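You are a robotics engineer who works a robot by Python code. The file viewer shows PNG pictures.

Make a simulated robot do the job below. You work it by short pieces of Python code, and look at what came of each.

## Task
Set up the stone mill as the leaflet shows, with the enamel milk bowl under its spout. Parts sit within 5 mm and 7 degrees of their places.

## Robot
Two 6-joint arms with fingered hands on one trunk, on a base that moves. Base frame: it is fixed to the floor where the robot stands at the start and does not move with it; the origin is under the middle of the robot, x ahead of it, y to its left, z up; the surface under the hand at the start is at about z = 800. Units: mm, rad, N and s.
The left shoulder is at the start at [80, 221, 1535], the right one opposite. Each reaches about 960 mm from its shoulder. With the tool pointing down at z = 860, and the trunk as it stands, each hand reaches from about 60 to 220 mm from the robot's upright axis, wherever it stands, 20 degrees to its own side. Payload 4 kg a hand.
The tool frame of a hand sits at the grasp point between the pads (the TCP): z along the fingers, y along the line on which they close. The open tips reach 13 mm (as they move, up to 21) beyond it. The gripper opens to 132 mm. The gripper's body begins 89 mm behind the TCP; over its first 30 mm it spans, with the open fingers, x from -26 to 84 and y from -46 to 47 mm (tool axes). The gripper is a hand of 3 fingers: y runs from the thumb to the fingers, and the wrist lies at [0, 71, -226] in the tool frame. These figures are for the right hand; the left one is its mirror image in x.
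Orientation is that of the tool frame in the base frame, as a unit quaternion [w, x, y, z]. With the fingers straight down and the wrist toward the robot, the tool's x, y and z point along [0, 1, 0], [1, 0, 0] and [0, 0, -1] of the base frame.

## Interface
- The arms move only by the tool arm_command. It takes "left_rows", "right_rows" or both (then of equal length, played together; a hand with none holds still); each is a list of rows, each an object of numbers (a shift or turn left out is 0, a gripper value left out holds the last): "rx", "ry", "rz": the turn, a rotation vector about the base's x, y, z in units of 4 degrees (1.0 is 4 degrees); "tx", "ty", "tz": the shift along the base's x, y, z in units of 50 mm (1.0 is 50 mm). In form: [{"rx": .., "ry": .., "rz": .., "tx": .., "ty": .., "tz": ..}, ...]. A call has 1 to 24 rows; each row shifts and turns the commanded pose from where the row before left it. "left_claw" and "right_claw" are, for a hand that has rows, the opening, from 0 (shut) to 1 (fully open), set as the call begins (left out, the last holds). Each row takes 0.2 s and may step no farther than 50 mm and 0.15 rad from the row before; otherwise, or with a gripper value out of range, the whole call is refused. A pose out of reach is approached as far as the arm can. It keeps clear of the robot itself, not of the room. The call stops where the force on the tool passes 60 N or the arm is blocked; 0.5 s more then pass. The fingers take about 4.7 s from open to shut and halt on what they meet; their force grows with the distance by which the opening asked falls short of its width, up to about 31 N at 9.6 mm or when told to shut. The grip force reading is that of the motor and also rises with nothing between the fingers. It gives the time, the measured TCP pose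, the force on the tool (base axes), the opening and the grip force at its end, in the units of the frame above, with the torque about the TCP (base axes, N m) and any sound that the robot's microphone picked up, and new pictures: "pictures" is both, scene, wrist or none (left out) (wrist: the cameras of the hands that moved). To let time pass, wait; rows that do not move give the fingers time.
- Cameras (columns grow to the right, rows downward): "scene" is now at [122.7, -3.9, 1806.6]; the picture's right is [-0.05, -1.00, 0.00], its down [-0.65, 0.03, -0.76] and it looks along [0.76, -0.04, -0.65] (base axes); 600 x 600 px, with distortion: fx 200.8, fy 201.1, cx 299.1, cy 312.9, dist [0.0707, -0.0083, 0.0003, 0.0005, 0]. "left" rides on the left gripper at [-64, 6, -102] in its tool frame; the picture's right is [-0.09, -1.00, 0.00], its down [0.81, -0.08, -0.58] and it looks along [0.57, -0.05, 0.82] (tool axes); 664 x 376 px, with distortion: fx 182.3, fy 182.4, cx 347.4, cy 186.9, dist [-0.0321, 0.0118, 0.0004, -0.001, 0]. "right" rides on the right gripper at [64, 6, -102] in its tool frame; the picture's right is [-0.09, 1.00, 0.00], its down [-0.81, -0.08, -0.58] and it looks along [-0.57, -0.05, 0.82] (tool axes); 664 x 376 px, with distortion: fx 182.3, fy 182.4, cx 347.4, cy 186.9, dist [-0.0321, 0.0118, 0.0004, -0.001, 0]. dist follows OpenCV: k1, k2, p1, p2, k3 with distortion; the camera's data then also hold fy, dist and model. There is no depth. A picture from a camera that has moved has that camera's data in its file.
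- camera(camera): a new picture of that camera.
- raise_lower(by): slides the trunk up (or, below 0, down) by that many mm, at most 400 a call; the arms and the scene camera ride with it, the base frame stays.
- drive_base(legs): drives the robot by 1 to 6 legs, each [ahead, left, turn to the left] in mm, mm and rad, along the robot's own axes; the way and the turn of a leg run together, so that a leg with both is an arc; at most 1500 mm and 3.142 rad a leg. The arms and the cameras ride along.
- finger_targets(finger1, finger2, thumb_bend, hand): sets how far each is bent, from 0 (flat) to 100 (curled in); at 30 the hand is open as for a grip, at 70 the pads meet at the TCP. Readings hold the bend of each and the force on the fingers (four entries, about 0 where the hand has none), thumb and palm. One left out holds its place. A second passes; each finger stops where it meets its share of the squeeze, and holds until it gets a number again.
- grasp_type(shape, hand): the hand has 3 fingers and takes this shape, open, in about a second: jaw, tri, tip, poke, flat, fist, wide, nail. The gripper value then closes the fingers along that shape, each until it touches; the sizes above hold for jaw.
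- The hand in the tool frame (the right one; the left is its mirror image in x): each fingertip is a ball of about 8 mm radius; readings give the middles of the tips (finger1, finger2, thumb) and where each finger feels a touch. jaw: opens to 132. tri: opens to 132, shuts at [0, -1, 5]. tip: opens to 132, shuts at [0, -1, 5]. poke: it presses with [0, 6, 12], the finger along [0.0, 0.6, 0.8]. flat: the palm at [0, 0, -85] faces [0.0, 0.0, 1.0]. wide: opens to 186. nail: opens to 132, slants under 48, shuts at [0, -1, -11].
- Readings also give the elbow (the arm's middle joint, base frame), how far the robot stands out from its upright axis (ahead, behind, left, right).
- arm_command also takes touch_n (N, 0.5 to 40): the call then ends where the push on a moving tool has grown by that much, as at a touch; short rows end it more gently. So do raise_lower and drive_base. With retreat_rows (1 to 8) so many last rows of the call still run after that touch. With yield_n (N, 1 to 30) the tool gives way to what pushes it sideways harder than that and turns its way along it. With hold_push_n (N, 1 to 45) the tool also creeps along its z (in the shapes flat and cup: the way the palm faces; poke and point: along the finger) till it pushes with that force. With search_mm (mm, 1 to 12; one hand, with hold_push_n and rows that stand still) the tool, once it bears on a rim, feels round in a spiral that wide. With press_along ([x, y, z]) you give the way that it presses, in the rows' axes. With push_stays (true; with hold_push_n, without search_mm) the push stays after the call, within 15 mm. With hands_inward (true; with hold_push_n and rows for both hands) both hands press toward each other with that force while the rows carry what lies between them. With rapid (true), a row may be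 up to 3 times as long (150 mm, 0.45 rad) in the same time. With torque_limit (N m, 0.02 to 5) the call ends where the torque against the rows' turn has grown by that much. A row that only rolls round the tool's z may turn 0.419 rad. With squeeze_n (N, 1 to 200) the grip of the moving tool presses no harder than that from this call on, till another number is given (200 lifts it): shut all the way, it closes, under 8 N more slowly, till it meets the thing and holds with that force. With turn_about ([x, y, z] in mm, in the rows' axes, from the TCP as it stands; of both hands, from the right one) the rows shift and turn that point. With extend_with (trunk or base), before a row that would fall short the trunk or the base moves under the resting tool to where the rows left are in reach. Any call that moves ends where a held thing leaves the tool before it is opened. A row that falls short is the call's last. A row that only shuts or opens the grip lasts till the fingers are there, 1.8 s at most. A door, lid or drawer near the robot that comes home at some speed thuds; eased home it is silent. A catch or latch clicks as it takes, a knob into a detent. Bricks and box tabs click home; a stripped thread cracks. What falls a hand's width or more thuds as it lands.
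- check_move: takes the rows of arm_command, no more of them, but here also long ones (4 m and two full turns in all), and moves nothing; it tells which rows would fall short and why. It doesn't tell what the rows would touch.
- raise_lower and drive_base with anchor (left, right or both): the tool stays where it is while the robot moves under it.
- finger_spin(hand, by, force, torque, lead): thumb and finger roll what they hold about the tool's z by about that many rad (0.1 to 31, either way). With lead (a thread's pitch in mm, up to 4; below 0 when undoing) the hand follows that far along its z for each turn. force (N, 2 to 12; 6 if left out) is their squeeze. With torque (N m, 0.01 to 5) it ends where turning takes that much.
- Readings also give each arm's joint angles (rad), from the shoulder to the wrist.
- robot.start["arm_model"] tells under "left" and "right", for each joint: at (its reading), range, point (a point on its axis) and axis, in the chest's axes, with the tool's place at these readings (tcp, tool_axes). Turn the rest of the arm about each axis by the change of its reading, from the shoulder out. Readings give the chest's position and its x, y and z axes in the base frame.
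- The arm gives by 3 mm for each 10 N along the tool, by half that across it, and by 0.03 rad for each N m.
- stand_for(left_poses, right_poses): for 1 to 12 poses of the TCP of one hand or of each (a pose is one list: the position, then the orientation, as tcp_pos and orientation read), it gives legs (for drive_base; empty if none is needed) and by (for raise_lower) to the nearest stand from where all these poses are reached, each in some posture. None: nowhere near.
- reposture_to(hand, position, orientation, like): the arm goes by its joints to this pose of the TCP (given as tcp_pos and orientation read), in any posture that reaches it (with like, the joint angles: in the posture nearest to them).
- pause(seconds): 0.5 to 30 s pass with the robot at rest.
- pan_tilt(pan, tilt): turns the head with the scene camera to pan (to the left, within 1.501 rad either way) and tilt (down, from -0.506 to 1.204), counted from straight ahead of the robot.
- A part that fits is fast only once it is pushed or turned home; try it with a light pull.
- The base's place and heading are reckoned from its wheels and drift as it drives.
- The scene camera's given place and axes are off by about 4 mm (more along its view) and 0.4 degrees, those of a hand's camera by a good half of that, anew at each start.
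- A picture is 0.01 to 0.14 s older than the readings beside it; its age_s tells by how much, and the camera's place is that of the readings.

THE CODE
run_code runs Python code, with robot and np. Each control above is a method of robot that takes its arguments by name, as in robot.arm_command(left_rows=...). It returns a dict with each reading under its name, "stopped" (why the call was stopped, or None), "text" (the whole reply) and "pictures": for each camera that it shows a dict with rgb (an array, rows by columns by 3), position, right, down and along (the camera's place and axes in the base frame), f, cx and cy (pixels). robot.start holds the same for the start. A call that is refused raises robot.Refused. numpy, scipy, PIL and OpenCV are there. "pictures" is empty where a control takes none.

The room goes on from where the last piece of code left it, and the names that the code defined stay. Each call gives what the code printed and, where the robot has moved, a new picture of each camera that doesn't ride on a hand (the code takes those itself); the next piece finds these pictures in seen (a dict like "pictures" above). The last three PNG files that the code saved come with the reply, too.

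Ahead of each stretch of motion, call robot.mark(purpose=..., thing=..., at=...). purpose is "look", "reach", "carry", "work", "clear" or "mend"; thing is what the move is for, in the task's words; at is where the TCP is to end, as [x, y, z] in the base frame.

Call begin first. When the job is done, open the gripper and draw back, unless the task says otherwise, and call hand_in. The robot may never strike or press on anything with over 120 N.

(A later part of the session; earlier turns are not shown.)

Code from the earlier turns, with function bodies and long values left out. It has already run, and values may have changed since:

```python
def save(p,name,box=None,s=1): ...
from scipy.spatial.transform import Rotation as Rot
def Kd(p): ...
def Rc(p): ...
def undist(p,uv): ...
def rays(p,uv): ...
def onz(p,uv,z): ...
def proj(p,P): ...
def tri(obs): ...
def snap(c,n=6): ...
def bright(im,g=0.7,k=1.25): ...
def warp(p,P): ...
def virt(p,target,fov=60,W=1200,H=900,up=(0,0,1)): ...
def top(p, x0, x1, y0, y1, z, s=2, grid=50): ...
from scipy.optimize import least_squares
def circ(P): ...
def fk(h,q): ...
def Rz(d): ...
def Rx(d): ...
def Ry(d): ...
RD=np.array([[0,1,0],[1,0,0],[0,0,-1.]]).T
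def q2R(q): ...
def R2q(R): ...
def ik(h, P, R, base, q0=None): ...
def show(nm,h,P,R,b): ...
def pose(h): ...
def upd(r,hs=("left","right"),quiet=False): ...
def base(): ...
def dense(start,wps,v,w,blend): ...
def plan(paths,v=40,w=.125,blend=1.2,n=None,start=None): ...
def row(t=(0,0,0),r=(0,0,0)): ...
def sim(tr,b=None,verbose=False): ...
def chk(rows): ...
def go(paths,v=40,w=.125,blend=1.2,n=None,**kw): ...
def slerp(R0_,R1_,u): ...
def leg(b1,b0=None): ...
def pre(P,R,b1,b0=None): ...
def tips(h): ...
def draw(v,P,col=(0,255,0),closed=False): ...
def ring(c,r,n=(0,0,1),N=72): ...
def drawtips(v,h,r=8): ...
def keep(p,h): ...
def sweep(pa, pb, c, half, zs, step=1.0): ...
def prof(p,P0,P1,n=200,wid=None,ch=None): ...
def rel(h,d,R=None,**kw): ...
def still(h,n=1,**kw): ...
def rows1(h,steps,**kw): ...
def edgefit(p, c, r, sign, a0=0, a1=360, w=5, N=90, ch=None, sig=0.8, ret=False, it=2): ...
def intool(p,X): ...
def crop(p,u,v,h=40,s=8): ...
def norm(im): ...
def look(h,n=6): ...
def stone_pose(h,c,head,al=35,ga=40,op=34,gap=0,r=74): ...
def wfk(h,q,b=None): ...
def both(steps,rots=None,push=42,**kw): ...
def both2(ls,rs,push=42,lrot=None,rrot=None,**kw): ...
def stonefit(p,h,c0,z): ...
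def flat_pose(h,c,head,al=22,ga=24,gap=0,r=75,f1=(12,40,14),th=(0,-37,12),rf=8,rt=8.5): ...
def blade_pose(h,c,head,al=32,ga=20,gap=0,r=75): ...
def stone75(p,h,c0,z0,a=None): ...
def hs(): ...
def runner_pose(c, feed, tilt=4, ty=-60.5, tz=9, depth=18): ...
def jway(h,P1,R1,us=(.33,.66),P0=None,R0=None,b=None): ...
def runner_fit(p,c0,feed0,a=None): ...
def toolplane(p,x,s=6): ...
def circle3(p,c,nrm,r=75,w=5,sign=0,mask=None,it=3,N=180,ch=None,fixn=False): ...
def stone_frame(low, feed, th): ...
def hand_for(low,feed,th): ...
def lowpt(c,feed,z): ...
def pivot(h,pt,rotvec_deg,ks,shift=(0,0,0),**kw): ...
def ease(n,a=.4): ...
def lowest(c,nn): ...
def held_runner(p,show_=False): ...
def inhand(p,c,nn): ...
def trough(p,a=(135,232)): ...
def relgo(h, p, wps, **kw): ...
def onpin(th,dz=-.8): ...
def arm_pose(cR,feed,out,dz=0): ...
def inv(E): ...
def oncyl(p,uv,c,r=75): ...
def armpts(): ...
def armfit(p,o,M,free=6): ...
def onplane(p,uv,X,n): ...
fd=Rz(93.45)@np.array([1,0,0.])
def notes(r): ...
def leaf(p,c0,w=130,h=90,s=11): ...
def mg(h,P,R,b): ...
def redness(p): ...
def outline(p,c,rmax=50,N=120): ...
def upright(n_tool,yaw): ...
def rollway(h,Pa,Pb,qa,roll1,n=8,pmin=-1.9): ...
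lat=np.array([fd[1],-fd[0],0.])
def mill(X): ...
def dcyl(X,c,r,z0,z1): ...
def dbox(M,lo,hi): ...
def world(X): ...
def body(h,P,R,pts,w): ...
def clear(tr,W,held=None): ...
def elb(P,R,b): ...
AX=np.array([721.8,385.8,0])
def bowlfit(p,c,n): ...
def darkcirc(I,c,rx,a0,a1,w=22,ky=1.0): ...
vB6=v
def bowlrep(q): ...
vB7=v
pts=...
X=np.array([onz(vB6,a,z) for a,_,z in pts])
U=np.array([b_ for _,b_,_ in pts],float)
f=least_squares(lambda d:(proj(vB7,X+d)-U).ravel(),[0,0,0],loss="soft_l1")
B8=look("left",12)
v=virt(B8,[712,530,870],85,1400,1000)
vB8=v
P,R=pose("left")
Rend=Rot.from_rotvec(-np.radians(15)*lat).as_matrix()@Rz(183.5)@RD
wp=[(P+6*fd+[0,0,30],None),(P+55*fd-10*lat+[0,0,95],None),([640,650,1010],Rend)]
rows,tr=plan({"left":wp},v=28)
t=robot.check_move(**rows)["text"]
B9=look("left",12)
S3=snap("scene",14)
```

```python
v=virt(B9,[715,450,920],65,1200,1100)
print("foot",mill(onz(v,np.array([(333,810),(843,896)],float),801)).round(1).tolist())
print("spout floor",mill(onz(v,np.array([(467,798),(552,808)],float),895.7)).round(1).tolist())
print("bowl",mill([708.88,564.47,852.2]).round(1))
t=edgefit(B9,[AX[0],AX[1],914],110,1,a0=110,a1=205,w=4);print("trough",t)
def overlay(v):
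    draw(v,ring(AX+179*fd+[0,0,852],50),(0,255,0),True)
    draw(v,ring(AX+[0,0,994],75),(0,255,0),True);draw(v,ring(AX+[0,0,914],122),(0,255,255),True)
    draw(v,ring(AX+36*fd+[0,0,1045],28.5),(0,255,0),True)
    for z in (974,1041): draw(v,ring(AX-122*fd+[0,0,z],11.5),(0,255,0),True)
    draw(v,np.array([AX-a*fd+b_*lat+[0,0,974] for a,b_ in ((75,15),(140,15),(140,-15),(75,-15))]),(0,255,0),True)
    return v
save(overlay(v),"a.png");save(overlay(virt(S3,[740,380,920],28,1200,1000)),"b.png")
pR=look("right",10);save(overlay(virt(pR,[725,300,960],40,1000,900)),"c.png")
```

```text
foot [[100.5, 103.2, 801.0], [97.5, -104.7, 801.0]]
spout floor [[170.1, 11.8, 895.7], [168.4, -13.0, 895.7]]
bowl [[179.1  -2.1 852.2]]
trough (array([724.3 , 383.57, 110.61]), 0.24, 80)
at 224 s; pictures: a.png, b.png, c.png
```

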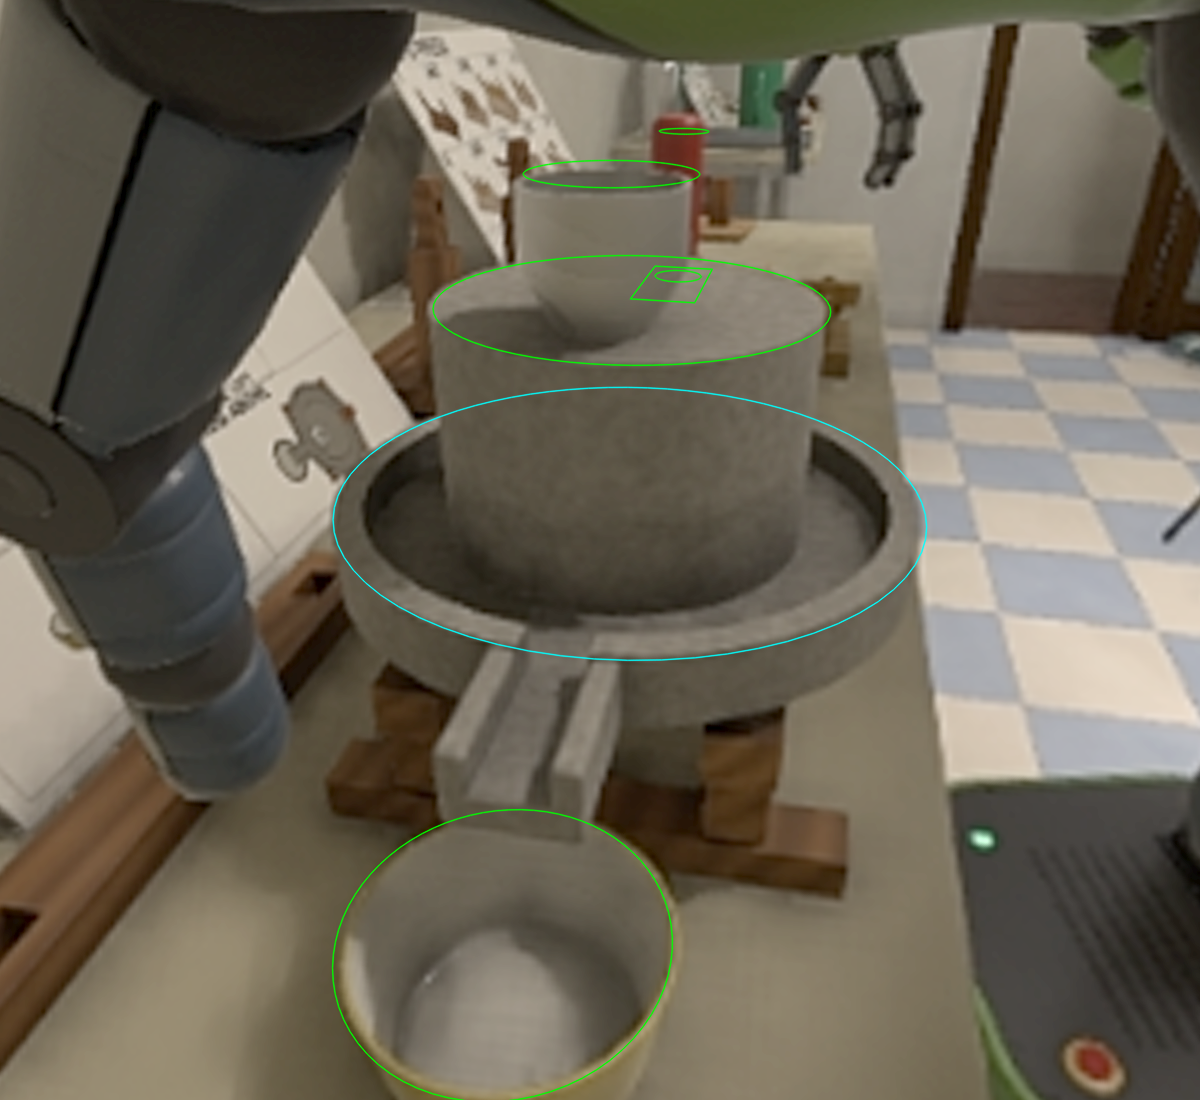

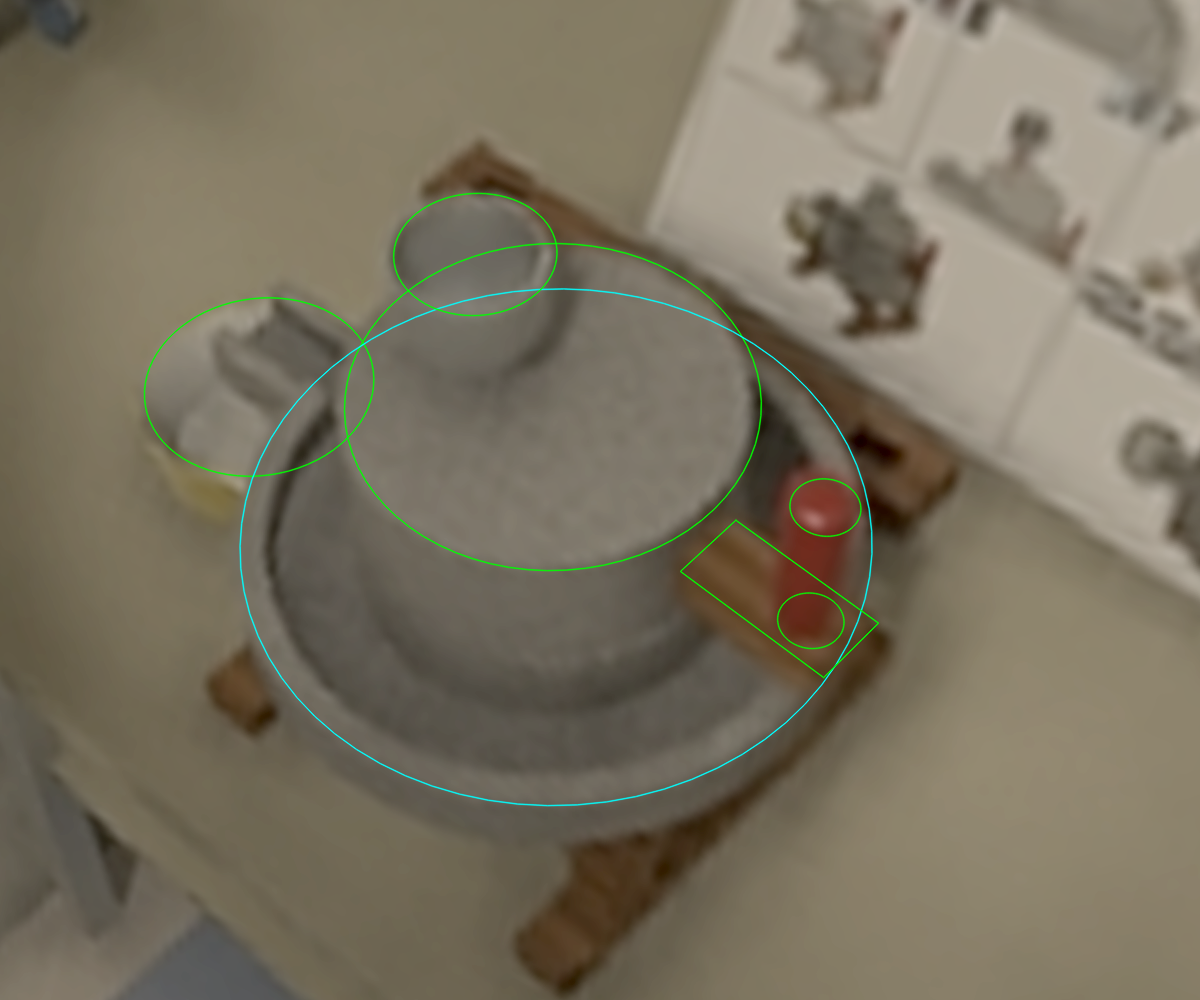

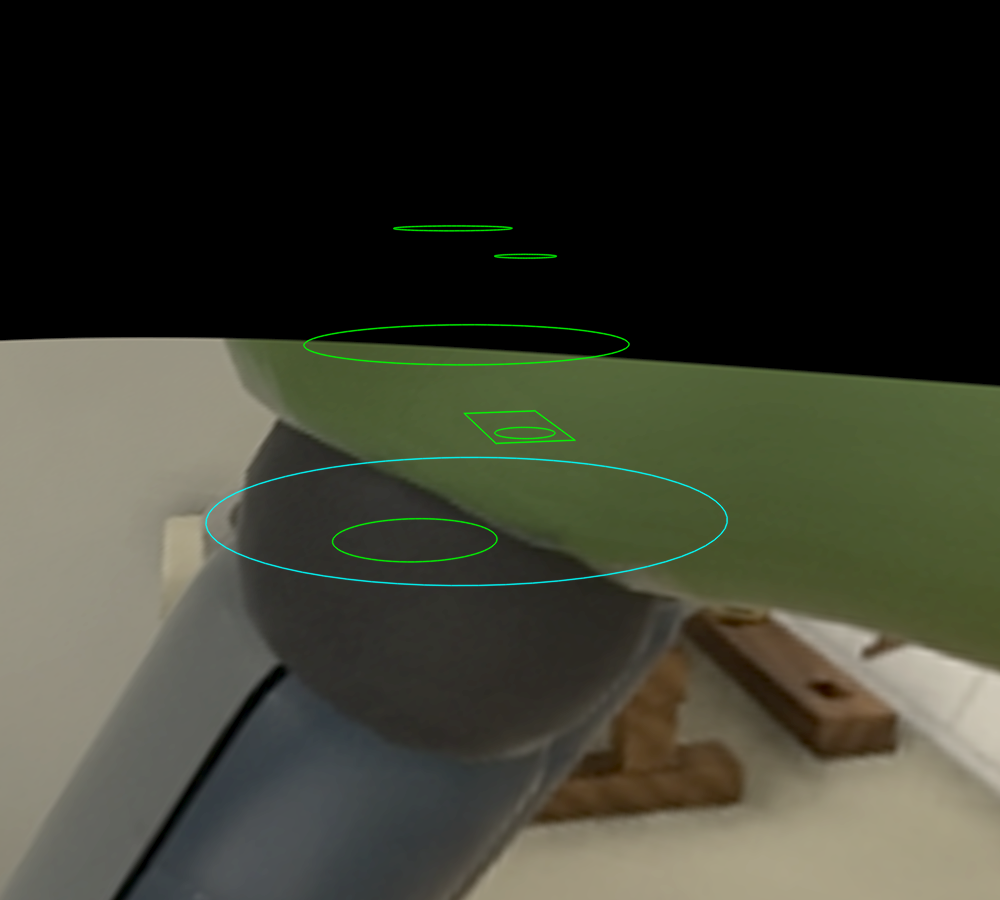

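Request:
hand_in()

```text
Handed in.
```

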